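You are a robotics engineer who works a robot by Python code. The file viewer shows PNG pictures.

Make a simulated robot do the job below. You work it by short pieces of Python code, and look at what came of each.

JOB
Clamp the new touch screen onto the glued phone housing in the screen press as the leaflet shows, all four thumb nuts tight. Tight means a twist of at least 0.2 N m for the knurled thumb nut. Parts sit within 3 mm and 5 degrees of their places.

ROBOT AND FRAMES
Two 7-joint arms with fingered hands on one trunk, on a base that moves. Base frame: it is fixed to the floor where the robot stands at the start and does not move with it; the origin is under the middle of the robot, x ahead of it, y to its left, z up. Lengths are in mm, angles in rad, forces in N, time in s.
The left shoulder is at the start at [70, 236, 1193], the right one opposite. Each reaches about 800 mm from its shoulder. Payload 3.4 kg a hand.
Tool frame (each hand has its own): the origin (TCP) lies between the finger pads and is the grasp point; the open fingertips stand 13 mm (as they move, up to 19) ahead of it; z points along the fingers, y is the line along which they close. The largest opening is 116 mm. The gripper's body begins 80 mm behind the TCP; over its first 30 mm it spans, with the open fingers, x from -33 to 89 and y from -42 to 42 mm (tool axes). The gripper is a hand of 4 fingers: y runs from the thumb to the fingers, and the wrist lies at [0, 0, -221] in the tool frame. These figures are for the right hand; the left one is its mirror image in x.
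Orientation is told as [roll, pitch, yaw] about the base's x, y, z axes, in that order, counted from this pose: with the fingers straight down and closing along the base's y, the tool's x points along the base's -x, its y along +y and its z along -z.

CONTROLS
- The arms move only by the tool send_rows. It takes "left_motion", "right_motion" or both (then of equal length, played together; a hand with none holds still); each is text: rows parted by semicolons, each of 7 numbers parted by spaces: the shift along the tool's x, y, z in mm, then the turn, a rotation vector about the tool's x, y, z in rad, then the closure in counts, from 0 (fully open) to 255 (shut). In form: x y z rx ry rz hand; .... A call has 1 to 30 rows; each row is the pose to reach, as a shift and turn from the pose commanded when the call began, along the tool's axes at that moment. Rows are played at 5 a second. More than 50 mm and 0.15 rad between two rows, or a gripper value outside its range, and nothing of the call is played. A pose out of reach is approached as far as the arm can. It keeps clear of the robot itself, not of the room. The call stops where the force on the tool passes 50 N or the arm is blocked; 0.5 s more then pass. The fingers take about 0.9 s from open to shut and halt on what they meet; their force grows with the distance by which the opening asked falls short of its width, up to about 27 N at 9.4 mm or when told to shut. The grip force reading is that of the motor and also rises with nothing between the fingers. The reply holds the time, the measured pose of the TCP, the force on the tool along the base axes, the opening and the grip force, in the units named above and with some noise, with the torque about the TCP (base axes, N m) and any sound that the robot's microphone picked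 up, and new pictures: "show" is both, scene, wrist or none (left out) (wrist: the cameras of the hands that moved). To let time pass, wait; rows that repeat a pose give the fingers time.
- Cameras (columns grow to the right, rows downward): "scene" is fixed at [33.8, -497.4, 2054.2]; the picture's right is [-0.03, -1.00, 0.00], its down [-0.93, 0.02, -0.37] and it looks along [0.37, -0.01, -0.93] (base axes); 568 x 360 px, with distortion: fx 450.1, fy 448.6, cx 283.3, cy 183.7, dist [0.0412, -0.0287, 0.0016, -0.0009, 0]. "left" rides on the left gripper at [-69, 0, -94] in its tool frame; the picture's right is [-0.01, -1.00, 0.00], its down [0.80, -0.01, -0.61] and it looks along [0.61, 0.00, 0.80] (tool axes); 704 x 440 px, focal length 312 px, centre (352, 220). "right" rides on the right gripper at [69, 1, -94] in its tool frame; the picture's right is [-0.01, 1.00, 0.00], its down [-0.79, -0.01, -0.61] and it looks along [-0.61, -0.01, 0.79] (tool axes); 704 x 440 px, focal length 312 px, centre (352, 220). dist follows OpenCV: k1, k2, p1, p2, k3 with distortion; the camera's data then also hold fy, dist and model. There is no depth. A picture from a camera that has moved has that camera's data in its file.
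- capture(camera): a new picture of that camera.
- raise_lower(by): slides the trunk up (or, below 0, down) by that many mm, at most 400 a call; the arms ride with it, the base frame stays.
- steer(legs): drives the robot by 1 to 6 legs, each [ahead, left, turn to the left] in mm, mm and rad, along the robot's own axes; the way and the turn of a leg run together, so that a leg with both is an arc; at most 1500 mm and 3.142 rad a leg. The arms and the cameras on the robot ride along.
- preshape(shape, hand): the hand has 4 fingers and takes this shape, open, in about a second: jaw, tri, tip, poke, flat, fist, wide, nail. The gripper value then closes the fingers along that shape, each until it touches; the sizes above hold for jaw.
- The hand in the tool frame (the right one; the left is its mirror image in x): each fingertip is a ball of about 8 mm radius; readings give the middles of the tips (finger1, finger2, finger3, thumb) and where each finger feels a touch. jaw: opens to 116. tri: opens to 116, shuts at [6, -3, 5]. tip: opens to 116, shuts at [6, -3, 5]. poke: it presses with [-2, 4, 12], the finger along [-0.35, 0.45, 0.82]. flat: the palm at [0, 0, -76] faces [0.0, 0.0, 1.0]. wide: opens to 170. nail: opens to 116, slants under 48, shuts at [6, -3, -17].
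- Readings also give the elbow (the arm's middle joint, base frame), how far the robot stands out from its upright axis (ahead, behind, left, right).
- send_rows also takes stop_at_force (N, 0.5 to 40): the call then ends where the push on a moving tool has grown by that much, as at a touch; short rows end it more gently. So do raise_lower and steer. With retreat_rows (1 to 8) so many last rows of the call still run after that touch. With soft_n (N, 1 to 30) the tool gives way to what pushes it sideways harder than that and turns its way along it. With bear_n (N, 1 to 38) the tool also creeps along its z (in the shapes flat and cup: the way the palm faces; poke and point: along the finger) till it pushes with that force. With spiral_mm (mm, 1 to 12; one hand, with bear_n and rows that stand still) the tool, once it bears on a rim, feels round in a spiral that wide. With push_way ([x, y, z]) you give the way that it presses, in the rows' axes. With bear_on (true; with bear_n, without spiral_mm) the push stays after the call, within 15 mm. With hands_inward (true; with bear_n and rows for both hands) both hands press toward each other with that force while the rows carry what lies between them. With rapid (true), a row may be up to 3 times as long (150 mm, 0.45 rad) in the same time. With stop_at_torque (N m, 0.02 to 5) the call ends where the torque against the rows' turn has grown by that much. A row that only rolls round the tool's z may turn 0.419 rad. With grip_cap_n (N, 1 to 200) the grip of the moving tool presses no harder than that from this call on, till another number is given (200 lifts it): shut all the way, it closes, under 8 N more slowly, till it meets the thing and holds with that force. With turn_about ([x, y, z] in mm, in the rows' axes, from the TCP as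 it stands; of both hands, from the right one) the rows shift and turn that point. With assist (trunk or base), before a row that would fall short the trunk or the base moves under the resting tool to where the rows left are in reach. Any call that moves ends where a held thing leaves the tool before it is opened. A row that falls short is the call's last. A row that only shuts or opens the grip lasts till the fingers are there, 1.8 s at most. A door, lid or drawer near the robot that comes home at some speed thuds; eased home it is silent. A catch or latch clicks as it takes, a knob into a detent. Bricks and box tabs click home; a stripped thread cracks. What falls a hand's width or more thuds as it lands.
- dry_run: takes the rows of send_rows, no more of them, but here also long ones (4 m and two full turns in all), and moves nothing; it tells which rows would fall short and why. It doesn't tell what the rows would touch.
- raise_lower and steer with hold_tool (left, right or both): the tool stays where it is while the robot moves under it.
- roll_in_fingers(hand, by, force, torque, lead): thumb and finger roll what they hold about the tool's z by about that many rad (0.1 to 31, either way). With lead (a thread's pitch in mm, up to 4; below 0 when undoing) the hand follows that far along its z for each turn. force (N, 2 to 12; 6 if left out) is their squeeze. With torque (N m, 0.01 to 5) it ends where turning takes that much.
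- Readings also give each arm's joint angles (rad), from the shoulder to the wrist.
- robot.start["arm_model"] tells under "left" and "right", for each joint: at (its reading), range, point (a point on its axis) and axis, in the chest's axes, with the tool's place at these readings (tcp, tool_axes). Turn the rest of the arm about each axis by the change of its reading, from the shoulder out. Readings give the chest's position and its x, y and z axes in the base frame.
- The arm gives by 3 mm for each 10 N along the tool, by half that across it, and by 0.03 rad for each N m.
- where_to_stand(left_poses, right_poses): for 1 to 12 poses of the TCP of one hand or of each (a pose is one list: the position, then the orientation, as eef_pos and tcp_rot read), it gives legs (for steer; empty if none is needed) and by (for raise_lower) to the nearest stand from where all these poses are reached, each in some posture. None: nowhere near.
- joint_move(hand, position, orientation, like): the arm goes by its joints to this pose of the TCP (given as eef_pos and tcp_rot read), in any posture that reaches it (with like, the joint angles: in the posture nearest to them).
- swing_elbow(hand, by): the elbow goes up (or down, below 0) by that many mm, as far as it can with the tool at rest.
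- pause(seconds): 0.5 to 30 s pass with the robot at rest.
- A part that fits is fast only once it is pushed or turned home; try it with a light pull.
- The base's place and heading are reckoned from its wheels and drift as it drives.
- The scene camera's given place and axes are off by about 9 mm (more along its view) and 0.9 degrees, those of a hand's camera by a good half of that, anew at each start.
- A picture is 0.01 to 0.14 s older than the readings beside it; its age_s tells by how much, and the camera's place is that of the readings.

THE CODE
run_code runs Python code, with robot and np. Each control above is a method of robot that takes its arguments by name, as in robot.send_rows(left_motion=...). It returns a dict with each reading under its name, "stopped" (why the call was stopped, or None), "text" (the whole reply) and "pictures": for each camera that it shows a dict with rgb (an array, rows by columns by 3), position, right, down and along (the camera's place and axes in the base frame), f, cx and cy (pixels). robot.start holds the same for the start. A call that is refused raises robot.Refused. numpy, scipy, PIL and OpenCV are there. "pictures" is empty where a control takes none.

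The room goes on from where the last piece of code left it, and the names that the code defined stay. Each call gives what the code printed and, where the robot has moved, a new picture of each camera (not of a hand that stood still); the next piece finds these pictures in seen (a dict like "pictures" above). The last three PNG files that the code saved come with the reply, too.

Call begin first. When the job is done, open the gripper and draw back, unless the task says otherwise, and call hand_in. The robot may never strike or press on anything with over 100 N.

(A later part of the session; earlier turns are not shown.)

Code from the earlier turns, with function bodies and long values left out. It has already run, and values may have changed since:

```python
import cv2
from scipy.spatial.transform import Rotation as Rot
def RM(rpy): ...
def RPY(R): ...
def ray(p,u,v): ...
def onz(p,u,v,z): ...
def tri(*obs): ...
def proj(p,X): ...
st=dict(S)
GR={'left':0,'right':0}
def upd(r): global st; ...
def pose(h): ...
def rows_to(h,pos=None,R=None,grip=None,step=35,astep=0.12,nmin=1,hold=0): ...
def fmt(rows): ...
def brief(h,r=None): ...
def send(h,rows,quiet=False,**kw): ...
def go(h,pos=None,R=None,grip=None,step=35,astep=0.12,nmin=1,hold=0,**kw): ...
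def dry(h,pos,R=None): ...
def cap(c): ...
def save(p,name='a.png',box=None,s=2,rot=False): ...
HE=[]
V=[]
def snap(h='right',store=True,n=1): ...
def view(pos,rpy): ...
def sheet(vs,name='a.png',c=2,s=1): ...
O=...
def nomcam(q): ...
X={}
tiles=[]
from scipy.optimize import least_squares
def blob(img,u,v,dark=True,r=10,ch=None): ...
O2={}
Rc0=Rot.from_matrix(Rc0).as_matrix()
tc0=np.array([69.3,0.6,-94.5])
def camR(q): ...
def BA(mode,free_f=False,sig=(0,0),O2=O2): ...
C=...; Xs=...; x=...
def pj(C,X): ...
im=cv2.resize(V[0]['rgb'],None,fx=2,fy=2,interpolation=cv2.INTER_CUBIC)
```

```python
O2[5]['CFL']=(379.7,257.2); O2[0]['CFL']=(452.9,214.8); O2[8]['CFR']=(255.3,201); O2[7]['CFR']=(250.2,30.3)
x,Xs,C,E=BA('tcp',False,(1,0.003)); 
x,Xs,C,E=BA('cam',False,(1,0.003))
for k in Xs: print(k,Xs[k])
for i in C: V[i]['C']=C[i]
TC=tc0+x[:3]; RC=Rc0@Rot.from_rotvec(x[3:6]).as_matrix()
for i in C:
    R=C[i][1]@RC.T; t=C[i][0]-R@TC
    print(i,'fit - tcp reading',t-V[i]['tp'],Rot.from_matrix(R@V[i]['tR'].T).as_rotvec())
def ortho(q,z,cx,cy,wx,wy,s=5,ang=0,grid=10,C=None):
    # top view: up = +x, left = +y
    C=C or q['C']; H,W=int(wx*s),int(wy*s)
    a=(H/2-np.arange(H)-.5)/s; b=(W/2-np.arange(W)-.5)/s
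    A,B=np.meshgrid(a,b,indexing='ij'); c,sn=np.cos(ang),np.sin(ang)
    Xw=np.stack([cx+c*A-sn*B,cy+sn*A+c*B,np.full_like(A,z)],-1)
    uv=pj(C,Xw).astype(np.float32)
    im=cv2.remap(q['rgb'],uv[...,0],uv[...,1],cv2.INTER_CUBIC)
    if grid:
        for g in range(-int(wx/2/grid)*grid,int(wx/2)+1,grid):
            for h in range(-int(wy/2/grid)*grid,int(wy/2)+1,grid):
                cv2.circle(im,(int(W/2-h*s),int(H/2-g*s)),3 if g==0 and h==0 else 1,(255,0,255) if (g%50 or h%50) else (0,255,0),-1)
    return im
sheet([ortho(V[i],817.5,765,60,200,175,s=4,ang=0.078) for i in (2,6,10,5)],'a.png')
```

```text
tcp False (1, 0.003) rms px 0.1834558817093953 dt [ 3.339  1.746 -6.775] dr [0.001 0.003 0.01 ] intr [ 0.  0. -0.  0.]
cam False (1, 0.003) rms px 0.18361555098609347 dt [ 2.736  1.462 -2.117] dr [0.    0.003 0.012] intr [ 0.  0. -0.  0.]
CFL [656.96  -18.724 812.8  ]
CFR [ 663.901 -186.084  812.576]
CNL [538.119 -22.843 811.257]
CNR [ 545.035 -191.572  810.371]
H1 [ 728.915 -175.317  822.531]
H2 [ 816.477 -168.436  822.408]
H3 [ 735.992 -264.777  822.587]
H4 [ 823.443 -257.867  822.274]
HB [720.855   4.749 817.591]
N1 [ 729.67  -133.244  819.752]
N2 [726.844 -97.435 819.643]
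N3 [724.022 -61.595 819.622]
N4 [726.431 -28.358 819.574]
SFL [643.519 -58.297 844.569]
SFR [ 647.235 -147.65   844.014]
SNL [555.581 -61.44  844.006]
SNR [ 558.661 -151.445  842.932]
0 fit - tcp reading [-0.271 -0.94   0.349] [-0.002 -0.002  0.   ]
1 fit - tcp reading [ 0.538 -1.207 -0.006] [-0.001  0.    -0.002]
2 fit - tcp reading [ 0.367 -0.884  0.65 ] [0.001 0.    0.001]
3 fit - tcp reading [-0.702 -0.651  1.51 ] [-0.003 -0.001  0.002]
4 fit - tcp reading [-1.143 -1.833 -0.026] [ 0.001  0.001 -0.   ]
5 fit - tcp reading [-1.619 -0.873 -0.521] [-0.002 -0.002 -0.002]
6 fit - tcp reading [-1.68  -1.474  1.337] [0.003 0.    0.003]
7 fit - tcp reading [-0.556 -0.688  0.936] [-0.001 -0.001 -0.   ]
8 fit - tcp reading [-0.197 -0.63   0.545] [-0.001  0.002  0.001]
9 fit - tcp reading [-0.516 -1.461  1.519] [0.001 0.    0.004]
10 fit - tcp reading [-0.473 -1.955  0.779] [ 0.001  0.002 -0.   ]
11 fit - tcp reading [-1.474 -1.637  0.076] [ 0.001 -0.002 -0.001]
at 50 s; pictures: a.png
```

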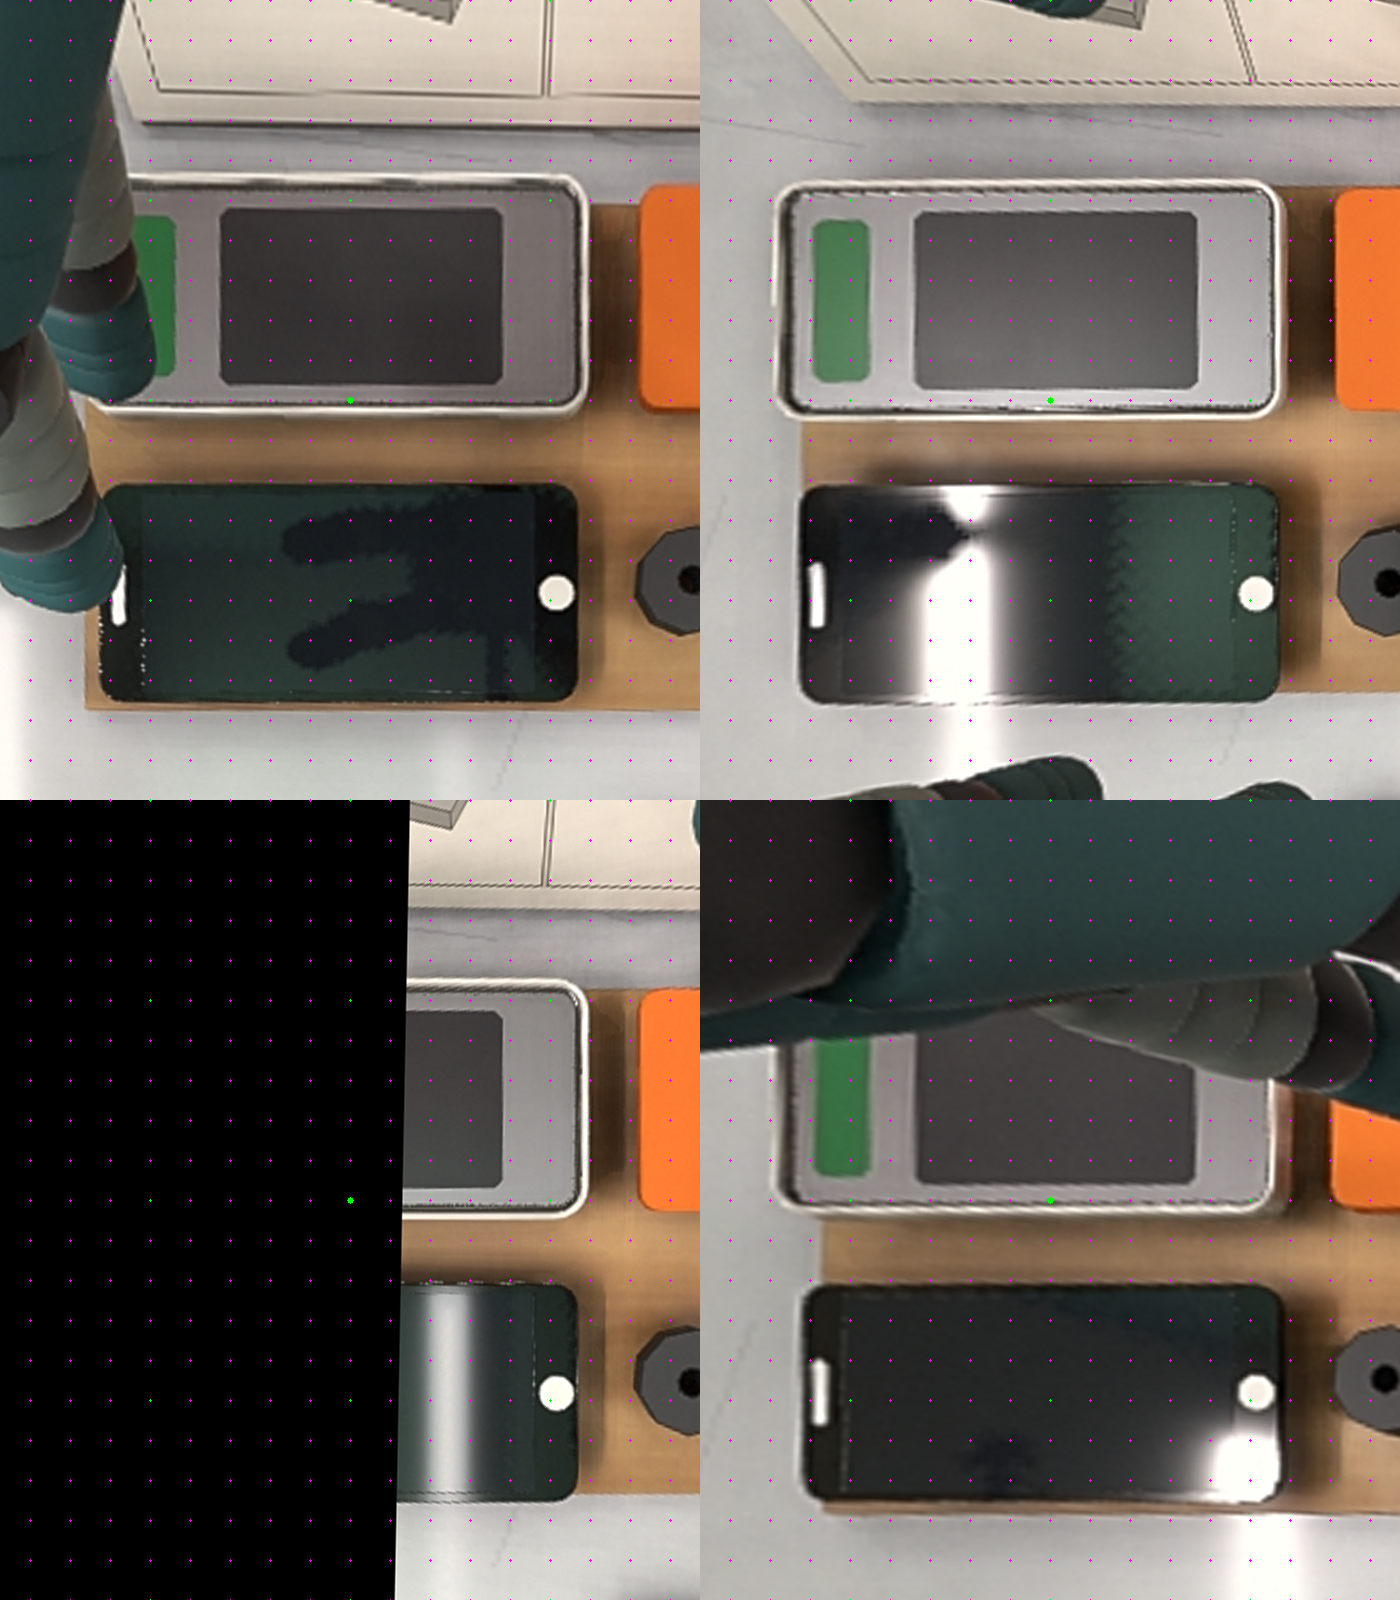

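```python
def camC(q):
    # camera pose from the picture's own data, with the fitted mount
    R=camR(q)@Rc0.T; t=q['position']-R@tc0
    return (t+R@TC,R@RC)
def triC(*obs):
    A=np.zeros((3,3));b=np.zeros(3);rs=[]
    for q,u,v in obs:
        o,R=q['C']; d=R@np.array([(u-351.5)/311.6,(v-219.5)/311.6,1]); d/=np.linalg.norm(d)
        M=np.eye(3)-np.outer(d,d);A+=M;b+=M@o;rs.append((o,M))
    X=np.linalg.solve(A,b)
    return X,[round(float(np.linalg.norm(M@(X-o))),1) for o,M in rs]
def onzC(q,u,v,z):
    o,R=q['C']; d=R@np.array([(u-351.5)/311.6,(v-219.5)/311.6,1]); return o+d*(z-o[2])/d[2]
_snap=snap
def snap(h='right',store=True,n=1):
    q=_snap(h,store,n)
    if h=='right': q['C']=camC(q)
    return q
go('right',[660,-60,950],[0,0,0.1],hold=1)
dry('right',[715,40,890],[0,-0.65,0.4])
```

```text
right t 53.5 pos [660.3, -60.7, 950.4] rot [0.001, 0.001, 0.104] F [-0.2, 0.7, 0.4] T [-0.04, -0.02, -0.02] gap 116.0 gf 0.1 stopped None
every row is in reach
right fingertips at the last pose, as now bent (base frame): [[678.0, 96.0, 874.0], [706.0, 107.0, 897.0], [757.0, -14.0, 898.0], [730.0, -26.0, 874.0]]
at 54 s; pictures: scene, right
```

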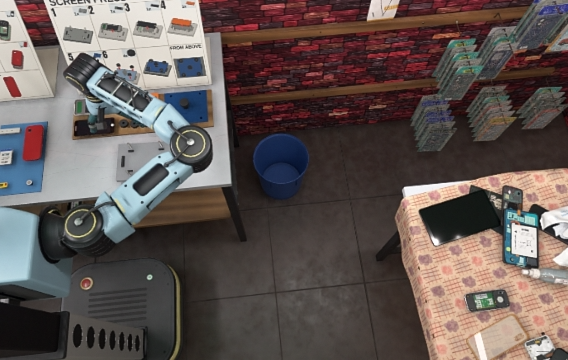

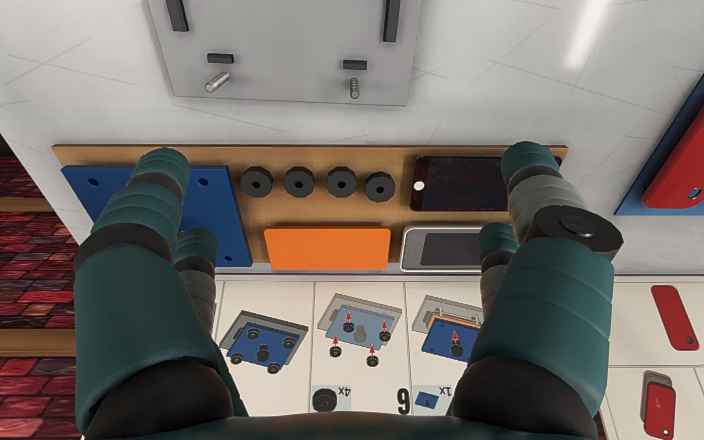

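```python
go('right',[700,40,875],[0,-0.6,0.15],hold=1)
q=snap(n=3); print(q['C'][0]); save(q,'a.png',box=(120,0,600,260),s=3,rot=True)
```

```text
right t 55.6 pos [699.3, 40.6, 876.3] rot [0.004, -0.603, 0.144] F [0.2, -0.2, 0.3] T [-0.05, -0.03, 0.0] gap 116.0 gf 0.0 stopped None
[587.072  24.951 914.098]
at 56 s; pictures: scene, right, a.png
```

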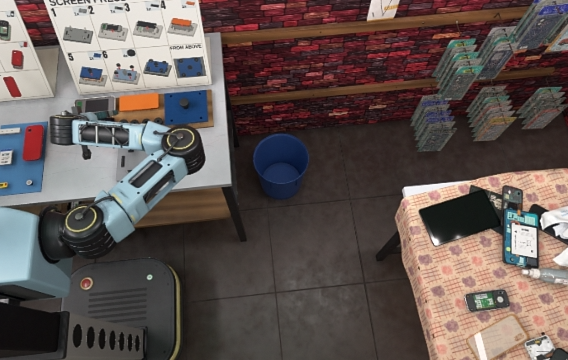

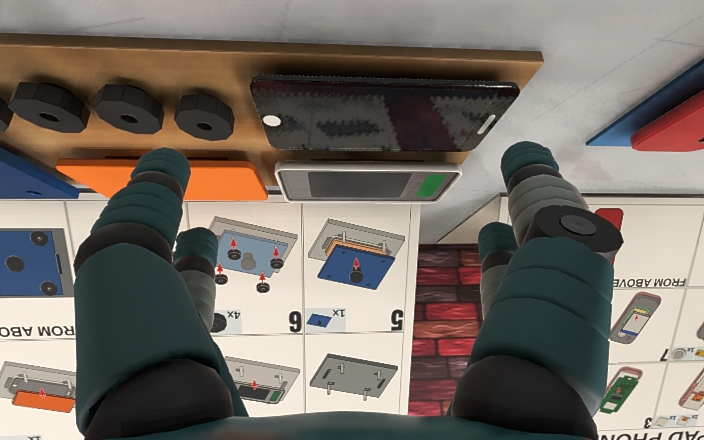

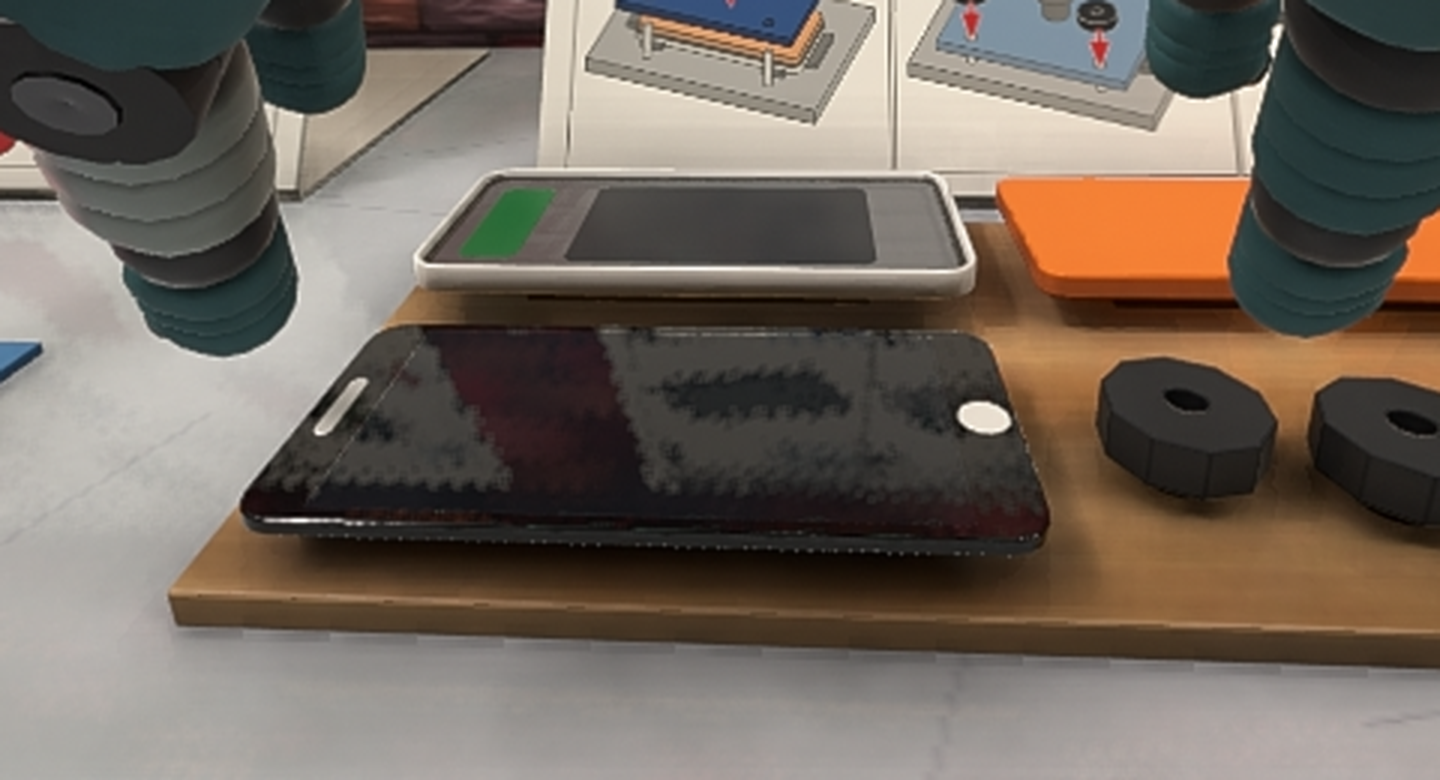

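```python
def refine(q,obs,sp=1.0,sr=0.003,LM=None):
    LM=LM or Xs
    t0,Rr=camC(q); R_=Rr@RC.T; tp=t0-R_@TC
    def cam(e):
        R=Rot.from_rotvec(e[3:]*sr).as_matrix()@R_; return (tp+e[:3]*sp+R@TC,R@RC)
    def f(e):
        c=cam(e); return np.r_[np.concatenate([(pj(c,LM[k])-uv)/0.3 for k,uv in obs.items()]),e]
    s=least_squares(f,np.zeros(6),loss='soft_l1',f_scale=2); q['C']=cam(s.x)
    print('refine',s.x*np.r_[[sp]*3,[sr]*3],'res',s.fun[:-6]*.3)
    return q
def autoobs(q,keys):
    o={}
    for k in keys:
        u,v=pj(q['C'],Xs[k])
        o[k]=blob(q['rgb'],u,v,k!='HB',12,ch=2 if k[0]=='H' and k!='HB' else None)
    return o
q=V[12]; refine(q,autoobs(q,['N2','N3','N4','HB']))
def uv(U,V_): return 600-(U+.5)/3-.5,260-(V_+.5)/3-.5
ea=np.array([np.cos(.078),np.sin(.078),0]); eb=np.array([-np.sin(.078),np.cos(.078),0]); c0=np.array([765,60,0])
def onplane(q,u,v,p,n):
    o,R=q['C']; d=R@np.array([(u-351.5)/311.6,(v-219.5)/311.6,1]); return o+d*((p-o)@n)/(d@n)
print('tray corner',triC((q,*uv(168,592)),(V[2],524,99),(V[1],657,159)))
tc=triC((q,*uv(168,592)),(V[2],524,99),(V[1],657,159))[0]
print('table',onplane(q,*uv(175,625),tc,ea))
for name,a,pts in (('screen',-75.5,[(650,525),(650,545)]),('housing',-4,[(700,268),(700,292)]),('pad',-2.5,[(1150,278),(1150,298)])):
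    print(name,[onplane(q,*uv(*p),c0+a*ea,ea) for p in pts])
t=onzC(q,*uv(1210,458),819.6); print('nut',t,np.linalg.norm((t-Xs['N4'])[:2]),onplane(q,*uv(1208,497),t,ea))
sheet([ortho(V[i],821,765,60,120,175,s=4,ang=0.078) for i in (2,6,10,12)],'a.png')
ang=0.04
sheet([ortho(V[i],816,601.3,-104.7,140,190,s=3.7,ang=ang) for i in (0,7,11,5)],'b.png')
```

```text
refine [-1.384 -0.515 -0.961 -0.     0.001 -0.   ] res [ 0.05   0.128 -0.136 -0.054  0.014 -0.223  0.056  0.08 ]
tray corner (array([682.41 , 125.647, 804.833]), [0.3, 0.2, 0.5])
table [682.386 125.952 798.939]
screen [array([689.758,  53.757, 818.219]), array([689.744,  53.932, 814.729])]
housing [array([761.029,  59.472, 821.534]), array([761.014,  59.662, 815.826])]
pad [array([769.84 , -34.012, 819.494]), array([769.882, -34.545, 814.824])]
nut [711.558 -27.409 819.6  ] 14.903308927487148 [711.609 -28.059 812.495]
at 56 s; pictures: a.png, b.png
```

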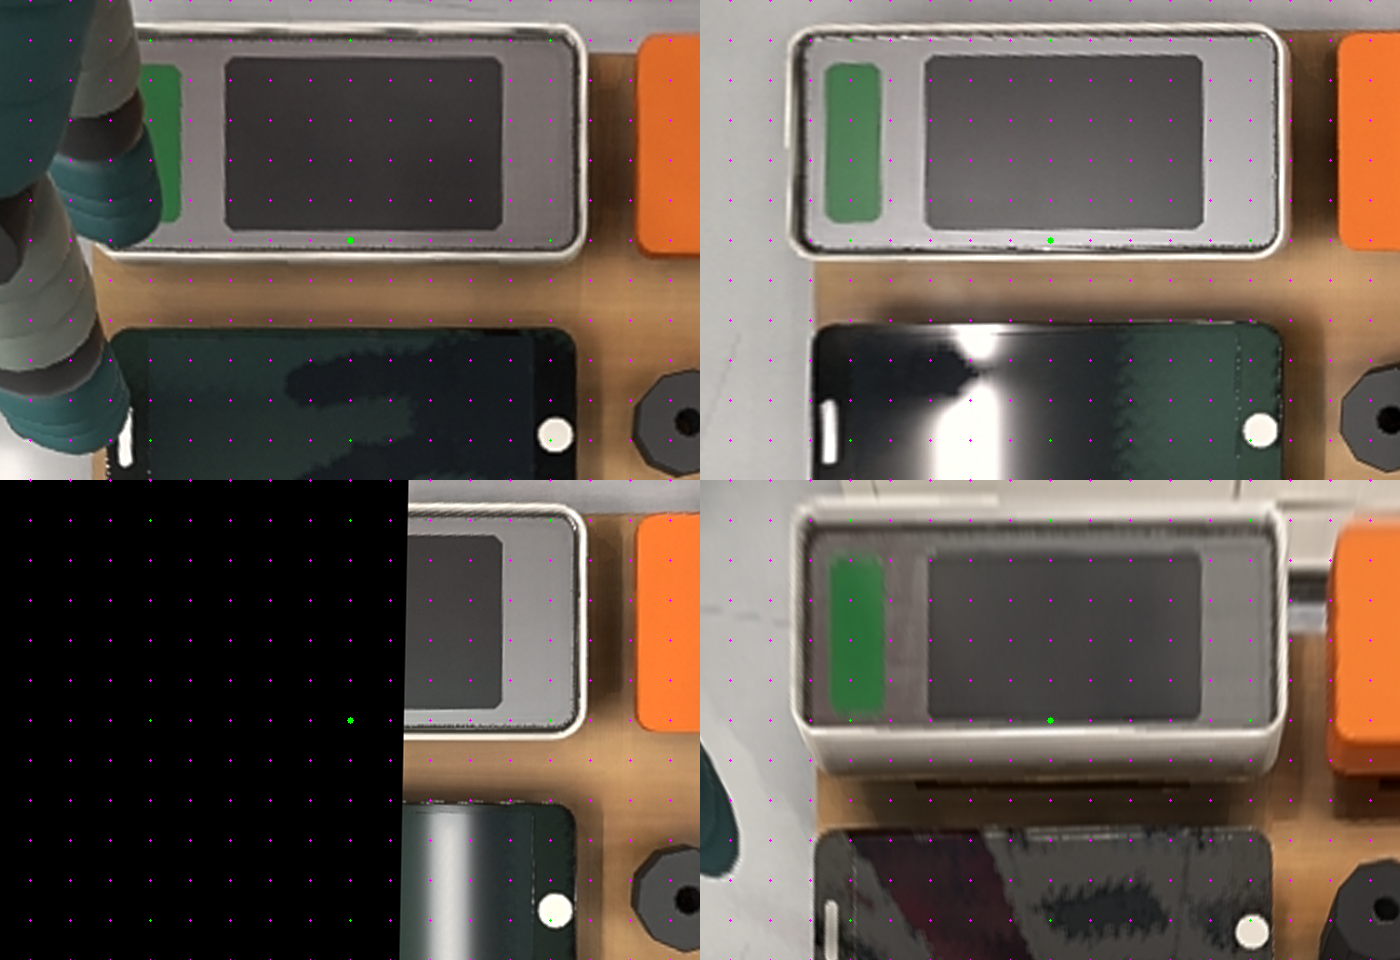

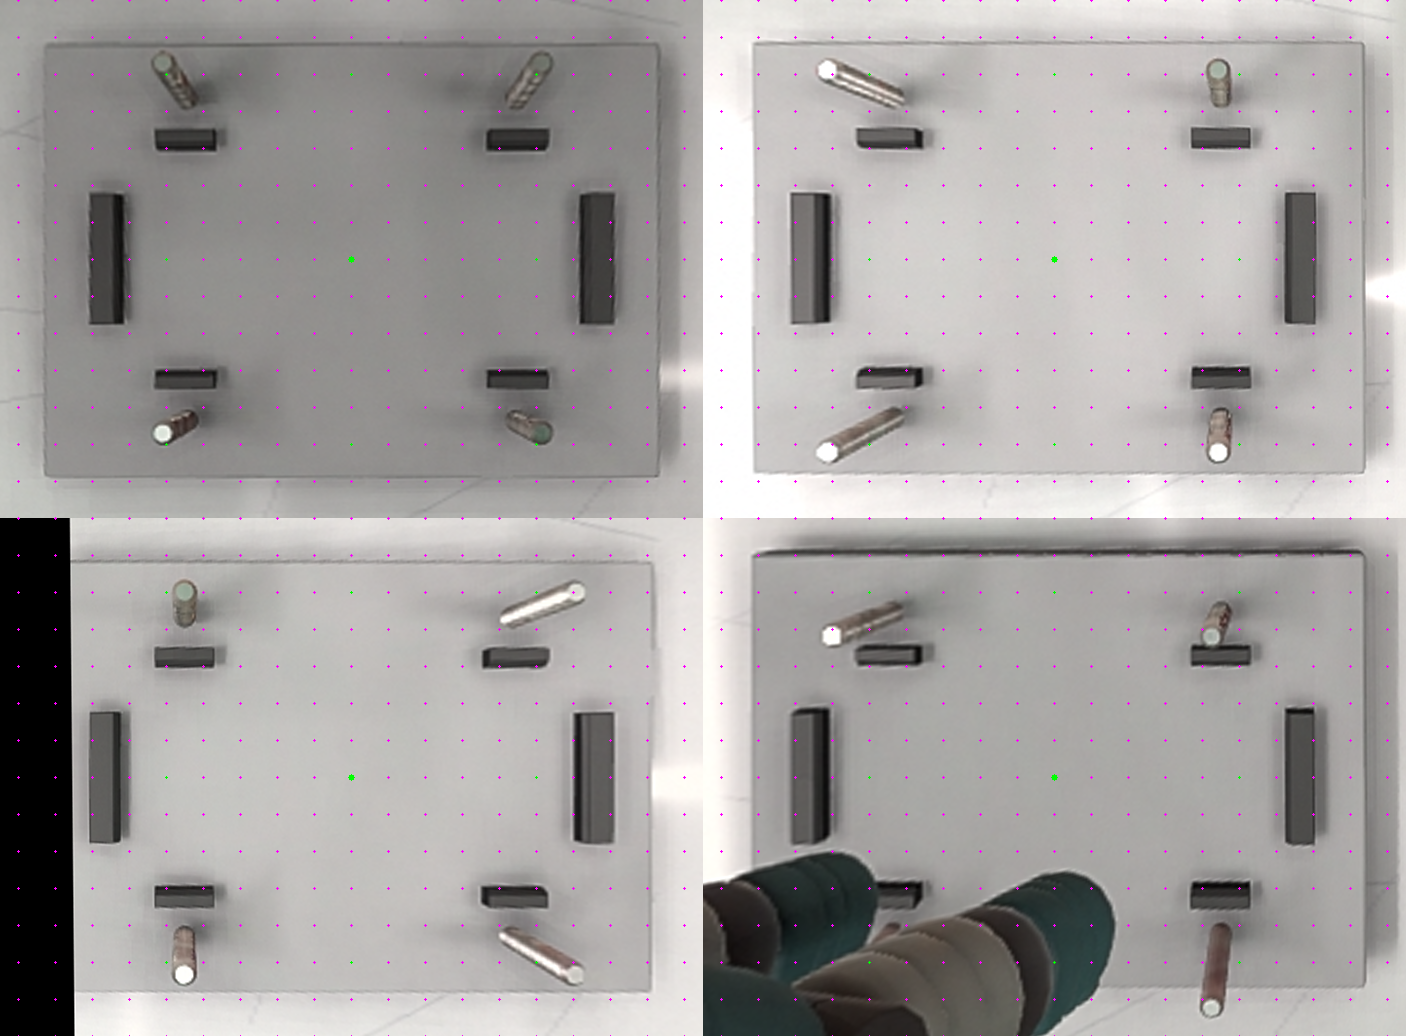

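```python
PC=np.array([601.3,-104.7]); PA=0.040
go('right',[660,-40,920],[0,0,0.6])
go('right',[PC[0],PC[1],880],[0,0,np.pi/2+PA],hold=1)
for g in (60,100,115,130,160):
    r=send('right',[[0]*6+[g]]*2,quiet=True); print(g,st['right_finger_gap'],st['right_fingertips'],st['right_eef_pos'],st['right_grasp_force'])
r=send('right',[[0]*6+[115]]*2)
print(st['right_joint angles'],st['right_elbow'])
```

```text
right t 58.0 pos [660.9, -39.9, 919.6] rot [-0.006, 0.002, 0.605] F [-0.3, -0.4, 0.1] T [-0.03, 0.03, 0.01] gap 116.0 gf 0.0 stopped None
right t 60.4 pos [601.6, -104.3, 879.2] rot [-0.001, 0.0, 1.607] F [-0.4, 0.0, 0.3] T [-0.01, -0.04, 0.02] gap 116.0 gf 0.1 stopped None
60 88.4 [[19.0, 51.7, 5.1], [-18.5, 51.7, 4.5], [-19.5, -51.5, 5.2], [19.0, -50.8, 5.5]] [601.6, -104.4, 879.0] 0.0
100 70.6 [[18.7, 43.0, 4.7], [-18.9, 43.0, 4.4], [-18.8, -43.1, 5.3], [18.6, -42.6, 4.8]] [601.6, -104.4, 879.1] 0.0
115 62.1 [[19.0, 39.2, 4.7], [-19.1, 39.3, 5.0], [-19.4, -39.1, 4.7], [20.0, -38.9, 4.2]] [601.6, -104.4, 879.0] 0.0
130 55.5 [[19.5, 35.7, 3.4], [-19.6, 35.1, 4.0], [-19.9, -35.9, 4.7], [19.4, -36.9, 4.0]] [601.6, -104.4, 879.1] 0.1
160 43.3 [[19.6, 28.7, 3.7], [-19.0, 29.7, 4.4], [-18.6, -28.4, 4.0], [19.0, -30.3, 5.4]] [601.6, -104.4, 879.0] 0.0
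right t 67.4 pos [601.6, -104.4, 879.0] rot [0.001, 0.001, 1.605] F [0.2, -0.1, -0.5] T [-0.01, 0.04, -0.01] gap 62.6 gf 0.1 stopped None
[1.386, 1.293, -1.449, 2.241, 1.494, -1.557, -2.161] [413.1, -349.2, 1109.0]
at 67 s; pictures: scene, right
```

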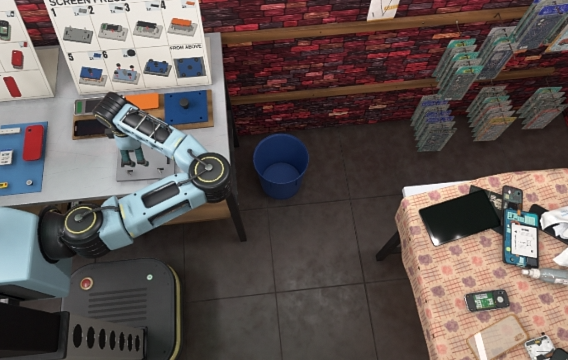

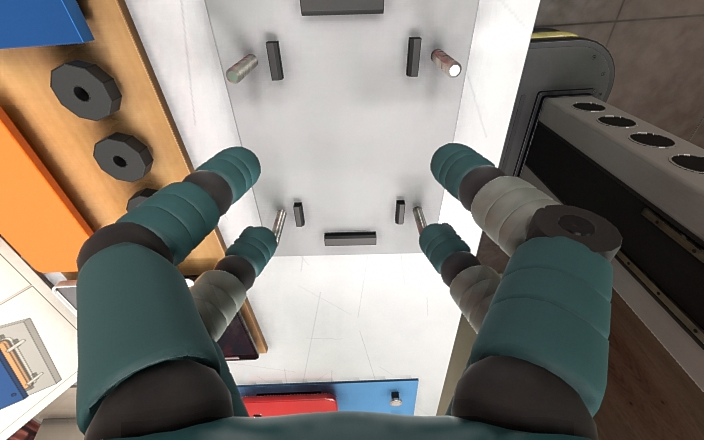

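```python
go('right',[PC[0],PC[1],832],[0,0,np.pi/2+PA],hold=2)
qb=snap(n=2)
def down(h,dist,step=1,f=2,g=None,**kw):
    g=GR[h] if g is None else g
    n=int(np.ceil(dist/step))
    r=send(h,[[0,0,dist*i/n,0,0,0,g] for i in range(1,n+1)],stop_at_force=f,**kw); return r
r=down('right',14,0.7,2); print(r['text'])
qc=snap(); brief('right')
R=qc['C'][1]@RC.T; print('tcp by cam',qc['C'][0]-R@TC)
go('right',[PC[0],PC[1],880],[0,0,np.pi/2+PA],hold=1)
print('leaflet',triC((V[12],407,201),(V[2],479,316)),triC((V[12],302,203),(V[2],341,320)), triC((V[12],356,270),(V[2],415,415)))
sheet([qb,qc])
```

```text
right t 68.5 pos [599.9, -104.2, 833.5] rot [0.002, 0.001, 1.612] F [-0.1, 0.4, 0.4] T [-0.01, -0.01, -0.01] gap 62.4 gf 0.0 stopped None
right t 71.7 pos [600.9, -105.5, 827.3] rot [0.0, 0.001, 1.612] F [-1.4, 0.5, 1.7] T [-0.01, 0.0, 0.01] gap 62.8 gf 0.1 stopped stopped in row 11 (right hand): the force on the tool changed by as much as was asked; the commanded pose now lies on the row's line, as far along as the tool got
time_s: 71.7
left_eef_pos: [639.2, 412.4, 1040.7]
left_tcp_rot: [-0.005, -0.003, 0.072]
left_force: [0.2, 0.4, 0.1]
left_torque: [0.0, -0.01, -0.03]
left_finger_gap: 115.7
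left_grasp_force: 0.0
left_shape: jaw
left_fingertips: [[-18.2, 65.8, 5.3], [18.3, 66.2, 5.8], [19.3, -65.9, 4.9], [-19.0, -66.2, 5.0]]
left_joint angles: [1.808, 1.004, -1.428, 1.82, -1.356, 1.864, -0.712]
left_elbow: [410.6, 599.3, 1168.3]
right_eef_pos: [600.9, -105.5, 827.3]
right_tcp_rot: [0.0, 0.001, 1.612]
right_force: [-1.4, 0.5, 1.7]
right_torque: [-0.01, 0.0, 0.01]
right_finger_gap: 62.8
right_grasp_force: 0.1
right_shape: jaw
right_fingertips: [[19.5, 39.8, 3.9], [-19.2, 38.7, 4.3], [-19.1, -38.6, 4.3], [19.2, -40.3, 5.5]]
right_touch: [-, [-19.0, 42.9, 13.1], -, [17.6, -44.2, 11.8]]
right_joint angles: [1.276, 1.274, -1.515, 2.21, 1.363, -1.44, -2.169]
right_elbow: [414.1, -346.5, 1095.9]
right joints allow a turn about the tool's z of: [5.061, -0.698]
trunk travel left (down, up): [-631.0, 309.0]
robot x, y, heading: [209.8, 127.4, 0.068]
stands out: [543.0, 263.0, 519.0, 554.0]
chest position: [212.1, 130.8, 1124.7]
chest axes: [[0.9976, 0.069, -0.0021], [-0.069, 0.9976, 0.0001], [0.0021, 0.0001, 1.0]]
stopped in row 11 (right hand): the force on the tool changed by as much as was asked; the commanded pose now lies on the row's line, as far along as the tool got
right t 72.1 pos [600.9, -105.5, 827.3] rot [0.0, 0.001, 1.612] F [0.2, 0.2, 1.7] T [-0.01, -0.04, -0.01] gap 63.2 gf 0.0 stopped None
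tcp by cam [ 600.662 -107.238  827.148]
right t 73.1 pos [601.5, -106.7, 879.1] rot [0.0, -0.001, 1.612] F [-0.5, -0.3, 0.7] T [0.01, 0.0, -0.01] gap 63.9 gf 0.1 stopped None
leaflet (array([841.022, 118.848, 811.147]), [6.5, 6.5]) (array([851.807,  17.819, 810.252]), [0.2, 0.2]) (array([881.632,  70.12 , 865.818]), [0.1, 0.1])
at 73 s; pictures: scene, a.png
```

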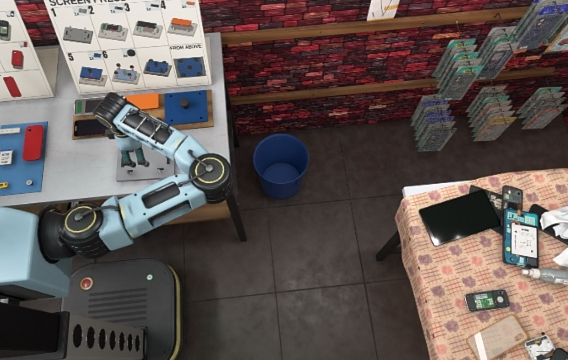

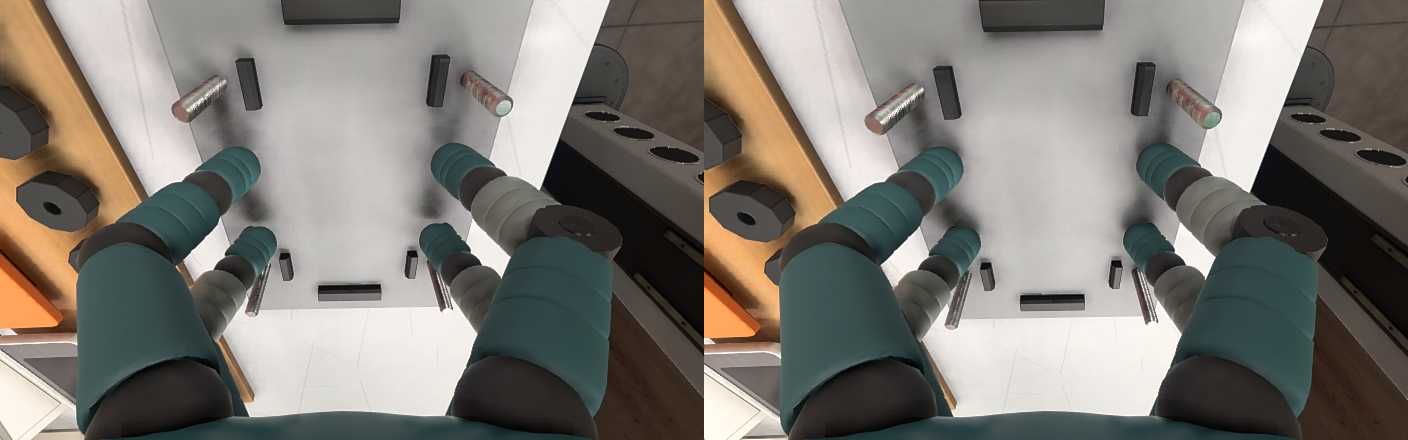

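```python
print(pj((TC,RC),np.array([[19,0,5],[-19,0,5.],[19,31.2,5],[19,-31.2,5],[-19,31.2,5],[-19,-31.2,5]])))
def toolC(q):
    R=q['C'][1]@RC.T; return q['C'][0]-R@TC,R
def orthoT(q,z,wx=110,wy=170,s=6,tips=True,rect=None,grid=10,cen=None,ang=None):
    t,R=toolC(q); ang=RPY(R)[2]-np.pi/2 if ang is None else ang
    c=t[:2] if cen is None else cen
    im=ortho(q,z,c[0],c[1],wx,wy,s,ang,grid); H,W=im.shape[:2]
    A=np.array([np.cos(ang),np.sin(ang)]);B=np.array([-np.sin(ang),np.cos(ang)])
    if tips:
        for tip in st['right_fingertips']:
            w=(t+R@np.array(tip))[:2]-c
            cv2.circle(im,(int(W/2-w@B*s),int(H/2-w@A*s)),int(8*s),(255,255,0),1)
    if rect: cv2.rectangle(im,(int(W/2-rect[1]/2*s),int(H/2-rect[0]/2*s)),(int(W/2+rect[1]/2*s),int(H/2+rect[0]/2*s)),(255,0,0),1)
    return im
def fine(h,pos,R,it=2,tol=0.5):
    for i in range(it):
        p,Rr=pose(h)
        if np.linalg.norm(p-pos)<tol and np.linalg.norm(Rot.from_matrix(Rr.T@RM(R)).as_rotvec())<0.003: break
        go(h,pos,R,hold=1,quiet=True)
    brief(h)
HC=(c0+24.8*ea+3.2*eb)[:2]; print(HC)
RH=[0,0,np.pi/2+0.078]
go('right',[700,-20,890],RH,quiet=True)
go('right',[*HC,880],RH,quiet=True)
go('right',[*HC,845],RH,step=12,hold=1); fine('right',[*HC,845],RH)
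q=snap(n=3); print(toolC(q)[0]); save(orthoT(q,821.3,rect=(58,124)),s=1.3)
```

```text
[[345.363 165.8  ]
 [347.859 244.084]
 [431.457 164.087]
 [259.361 167.512]
 [419.352 242.696]
 [276.429 245.471]]
[789.475  65.123]
right t 77.0 pos [789.9, 67.4, 844.2] rot [-0.003, 0.005, 1.652] F [0.0, 0.0, -0.2] T [0.01, -0.01, 0.01] gap 63.9 gf 0.1 stopped None
right t 79.3 pos [788.8, 63.4, 844.5] rot [-0.005, -0.001, 1.653] F [0.6, 0.9, 0.2] T [-0.01, 0.0, 0.0] gap 63.9 gf 0.1 stopped None
[788.047  63.858 844.924]
at 80 s; pictures: scene, right, a.png
```

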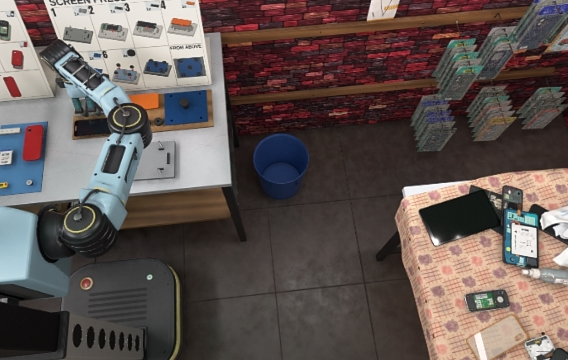

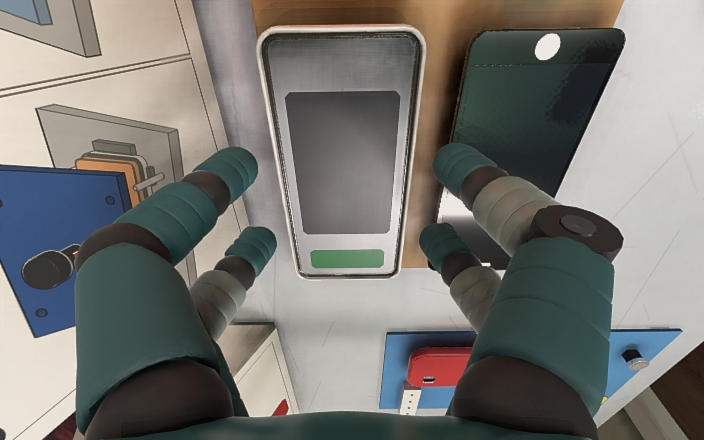

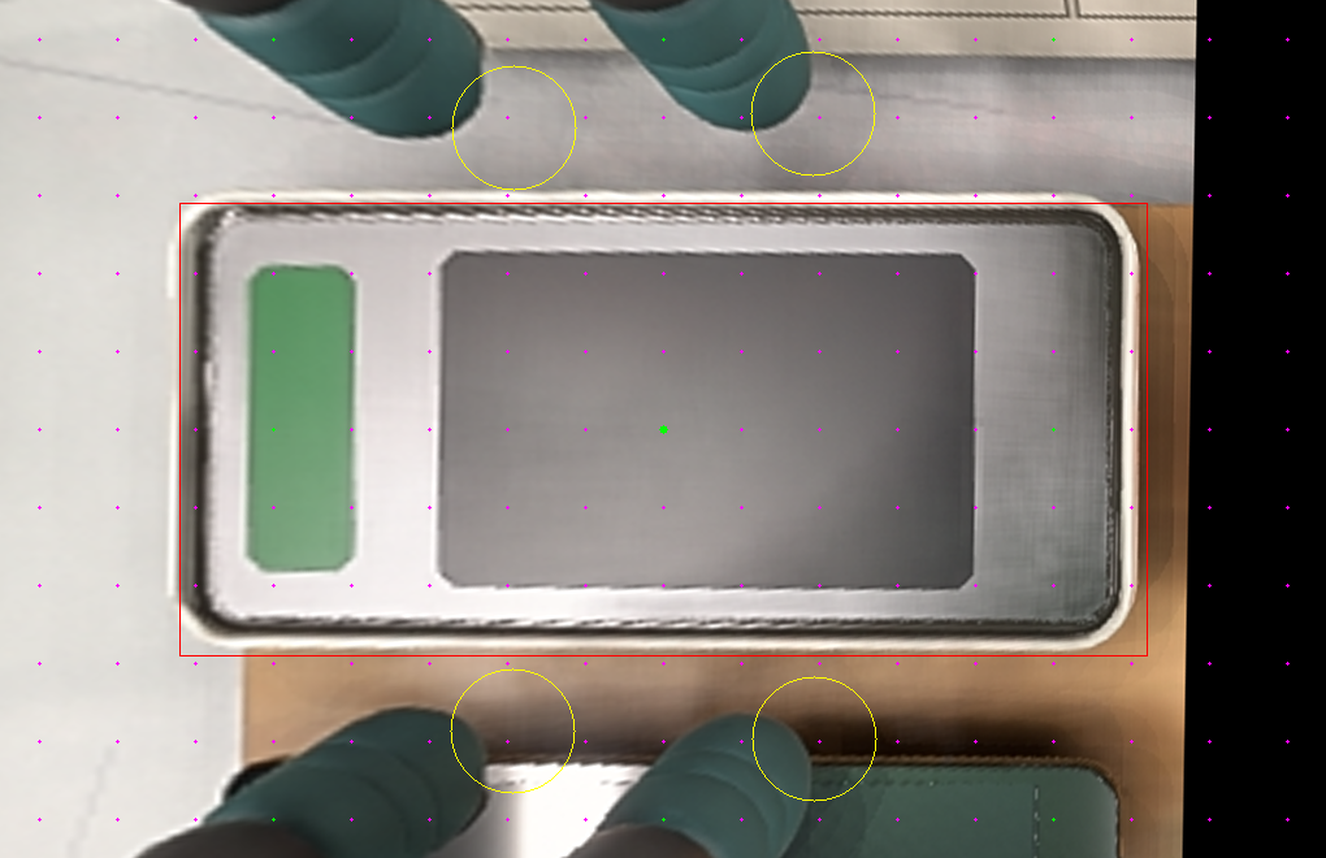

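```python
def rel(d,dyaw=0,h='right',step=5,hold=1,g=None,**kw):
    p,R=pose(h)
    return go(h,p+np.array(d,float),Rot.from_rotvec([0,0,dyaw]).as_matrix()@R,grip=g,step=step,hold=hold,**kw)
r=rel(1.9*ea+1.0*eb+[0,0,-6],step=3)
r=rel([0,0,-5],step=1.5,stop_at_force=2.5)
q=snap(n=2); print(toolC(q)[0],st['right_fingertips']); save(orthoT(q,821.3,rect=(58,124)),s=1.3)
```

```text
right t 80.9 pos [790.4, 65.5, 840.0] rot [-0.005, -0.001, 1.653] F [0.7, -0.1, -0.1] T [0.0, 0.02, -0.01] gap 63.9 gf 0.1 stopped None
right t 82.3 pos [791.8, 64.9, 835.3] rot [-0.005, -0.001, 1.653] F [-0.1, 0.4, -0.2] T [0.03, -0.02, 0.01] gap 63.9 gf 0.1 stopped None
[791.401  64.272 835.689] [[19.5, 39.8, 3.9], [-19.2, 38.7, 4.3], [-19.1, -38.6, 4.3], [19.2, -40.3, 5.5]]
at 83 s; pictures: scene, right, a.png
```

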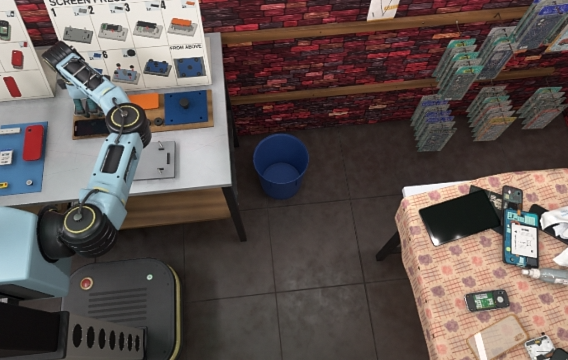

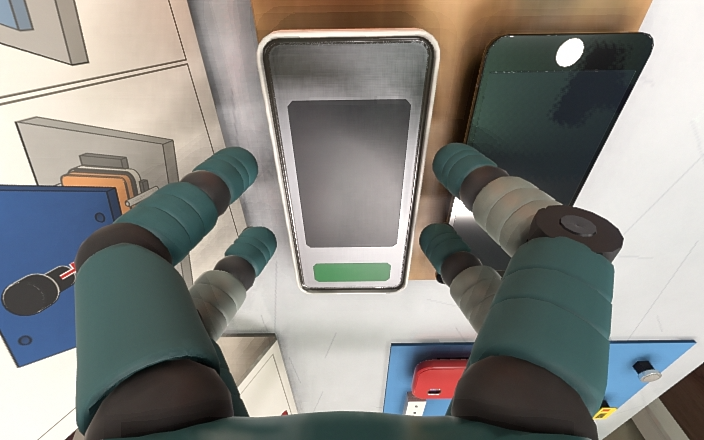

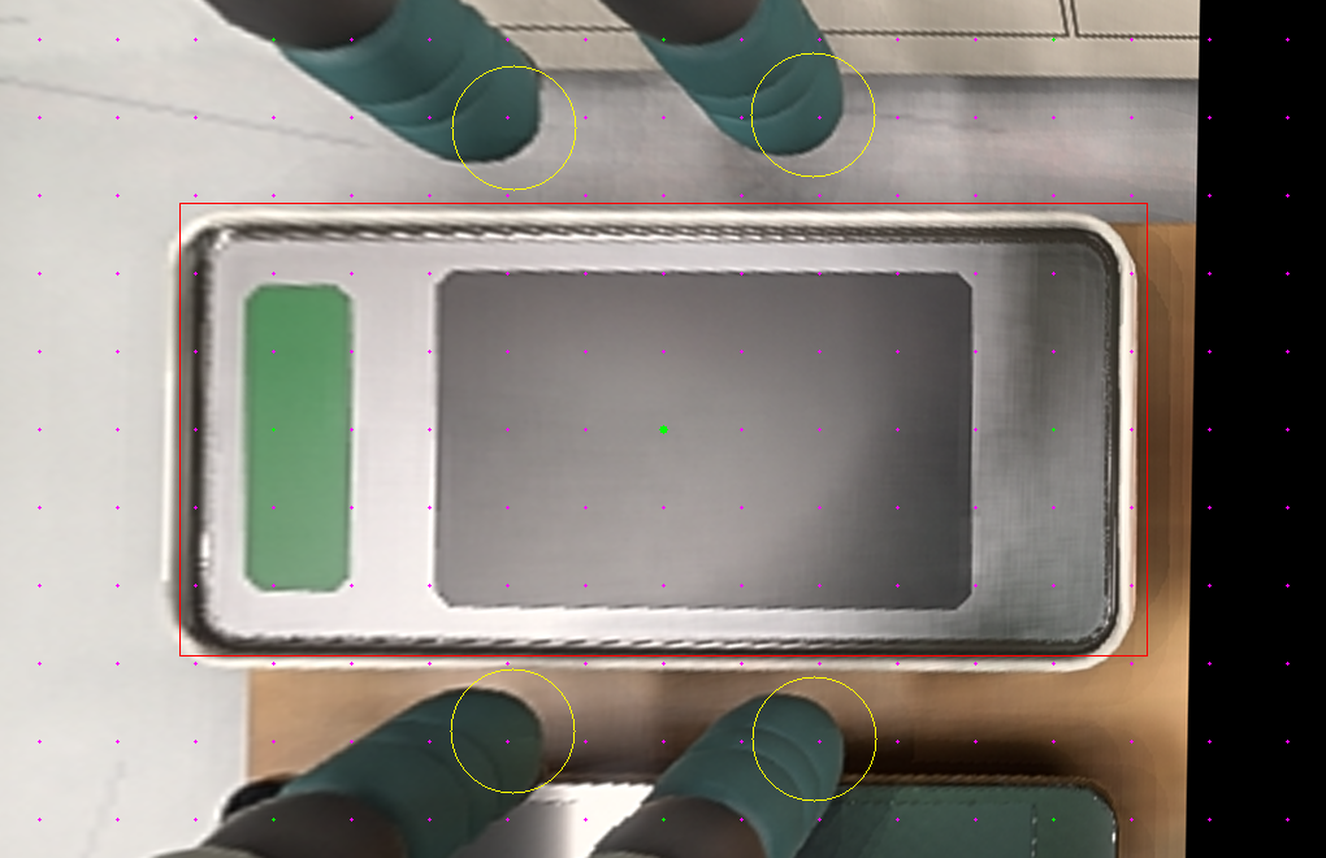

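```python
r=rel(-0.3*ea+[0,0,-4],step=1,stop_at_force=2.5)
q1=snap(); print(toolC(q1)[0])
dz=828.2-st['right_eef_pos'][2]; dx=min(0,791.7-st['right_eef_pos'][0])
r=rel(dx*ea+[0,0,dz],step=1,stop_at_force=2.5)
q=snap(n=2); print(toolC(q)[0],st['right_fingertips'],st.get('right_touch')); save(orthoT(q,821.3,rect=(58,124)),s=1.3)
```

```text
right t 84.1 pos [791.0, 65.3, 830.7] rot [-0.005, -0.001, 1.653] F [0.7, 0.7, -0.1] T [0.01, 0.0, 0.0] gap 63.9 gf 0.0 stopped None
[790.534  64.579 831.671]
right t 85.6 pos [791.0, 66.1, 827.9] rot [-0.005, -0.001, 1.655] F [-0.7, -1.2, -0.2] T [-0.02, -0.01, -0.04] gap 63.9 gf 0.0 stopped None
[790.996  64.189 828.312] [[19.5, 39.8, 3.9], [-19.2, 38.7, 4.3], [-19.1, -38.6, 4.3], [19.2, -40.3, 5.5]] [None, None, None, [17.2, -43.8, 12.7]]
at 86 s; pictures: scene, right, a.png
```

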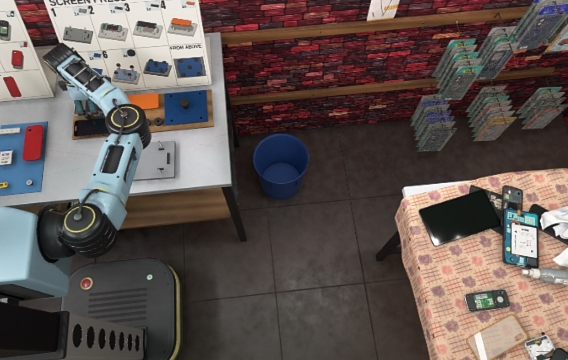

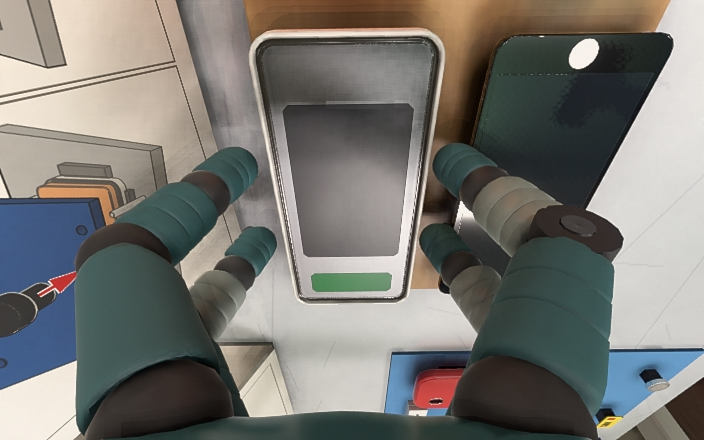

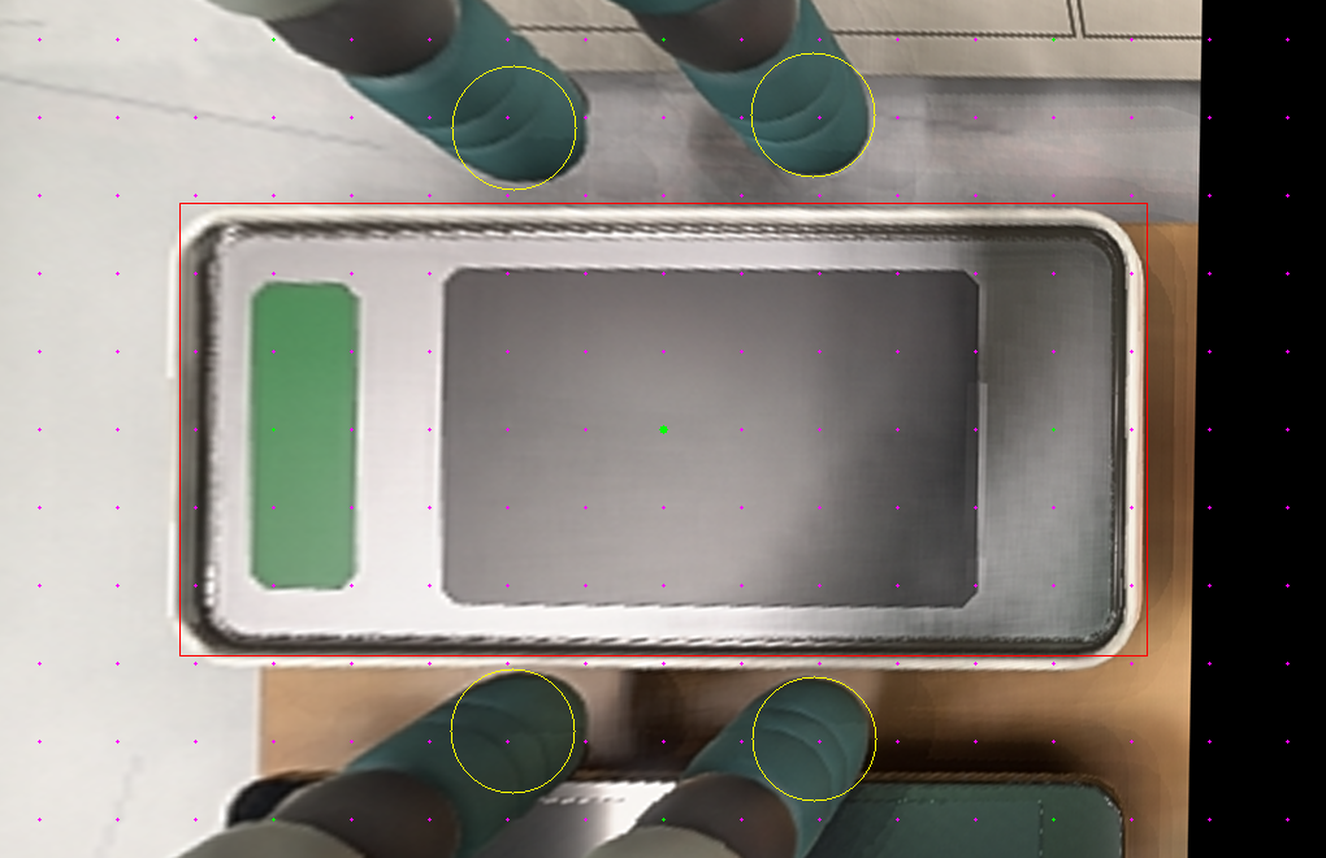

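```python
def overlay(q,pts,name='a.png',s=2,box=None):
    im=cv2.resize(q['rgb'],None,fx=s,fy=s,interpolation=cv2.INTER_CUBIC)
    for p in pts:
        u,v=(pj(q['C'],p)+.5)*s-.5; cv2.drawMarker(im,(int(round(u)),int(round(v))),(255,0,0),cv2.MARKER_CROSS,9,1)
    save(im,name,s=1,box=None if box is None else tuple(b*s for b in box))
pa=np.array([np.cos(PA),np.sin(PA),0]);pb=np.array([-np.sin(PA),np.cos(PA),0])
def PP(a,b,z): return np.r_[PC,0]+a*pa+b*pb+[0,0,z]
pts=[Xs[k] for k in ('SFR','SNR','SFL','SNL','N1','N2','N3')]+[PP(a,b,811.3) for a in (-44,44) for b in (-45,45)]+[PP(a,b,811.3) for a in (-59.5,59.5) for b in (-84.3,84.3)]
overlay(qc,pts,s=3,box=(0,0,560,350))
overlay(q,[Xs['HB']],'b.png',s=3,box=(180,0,700,330))
```

```text
at 86 s; pictures: a.png, b.png
```

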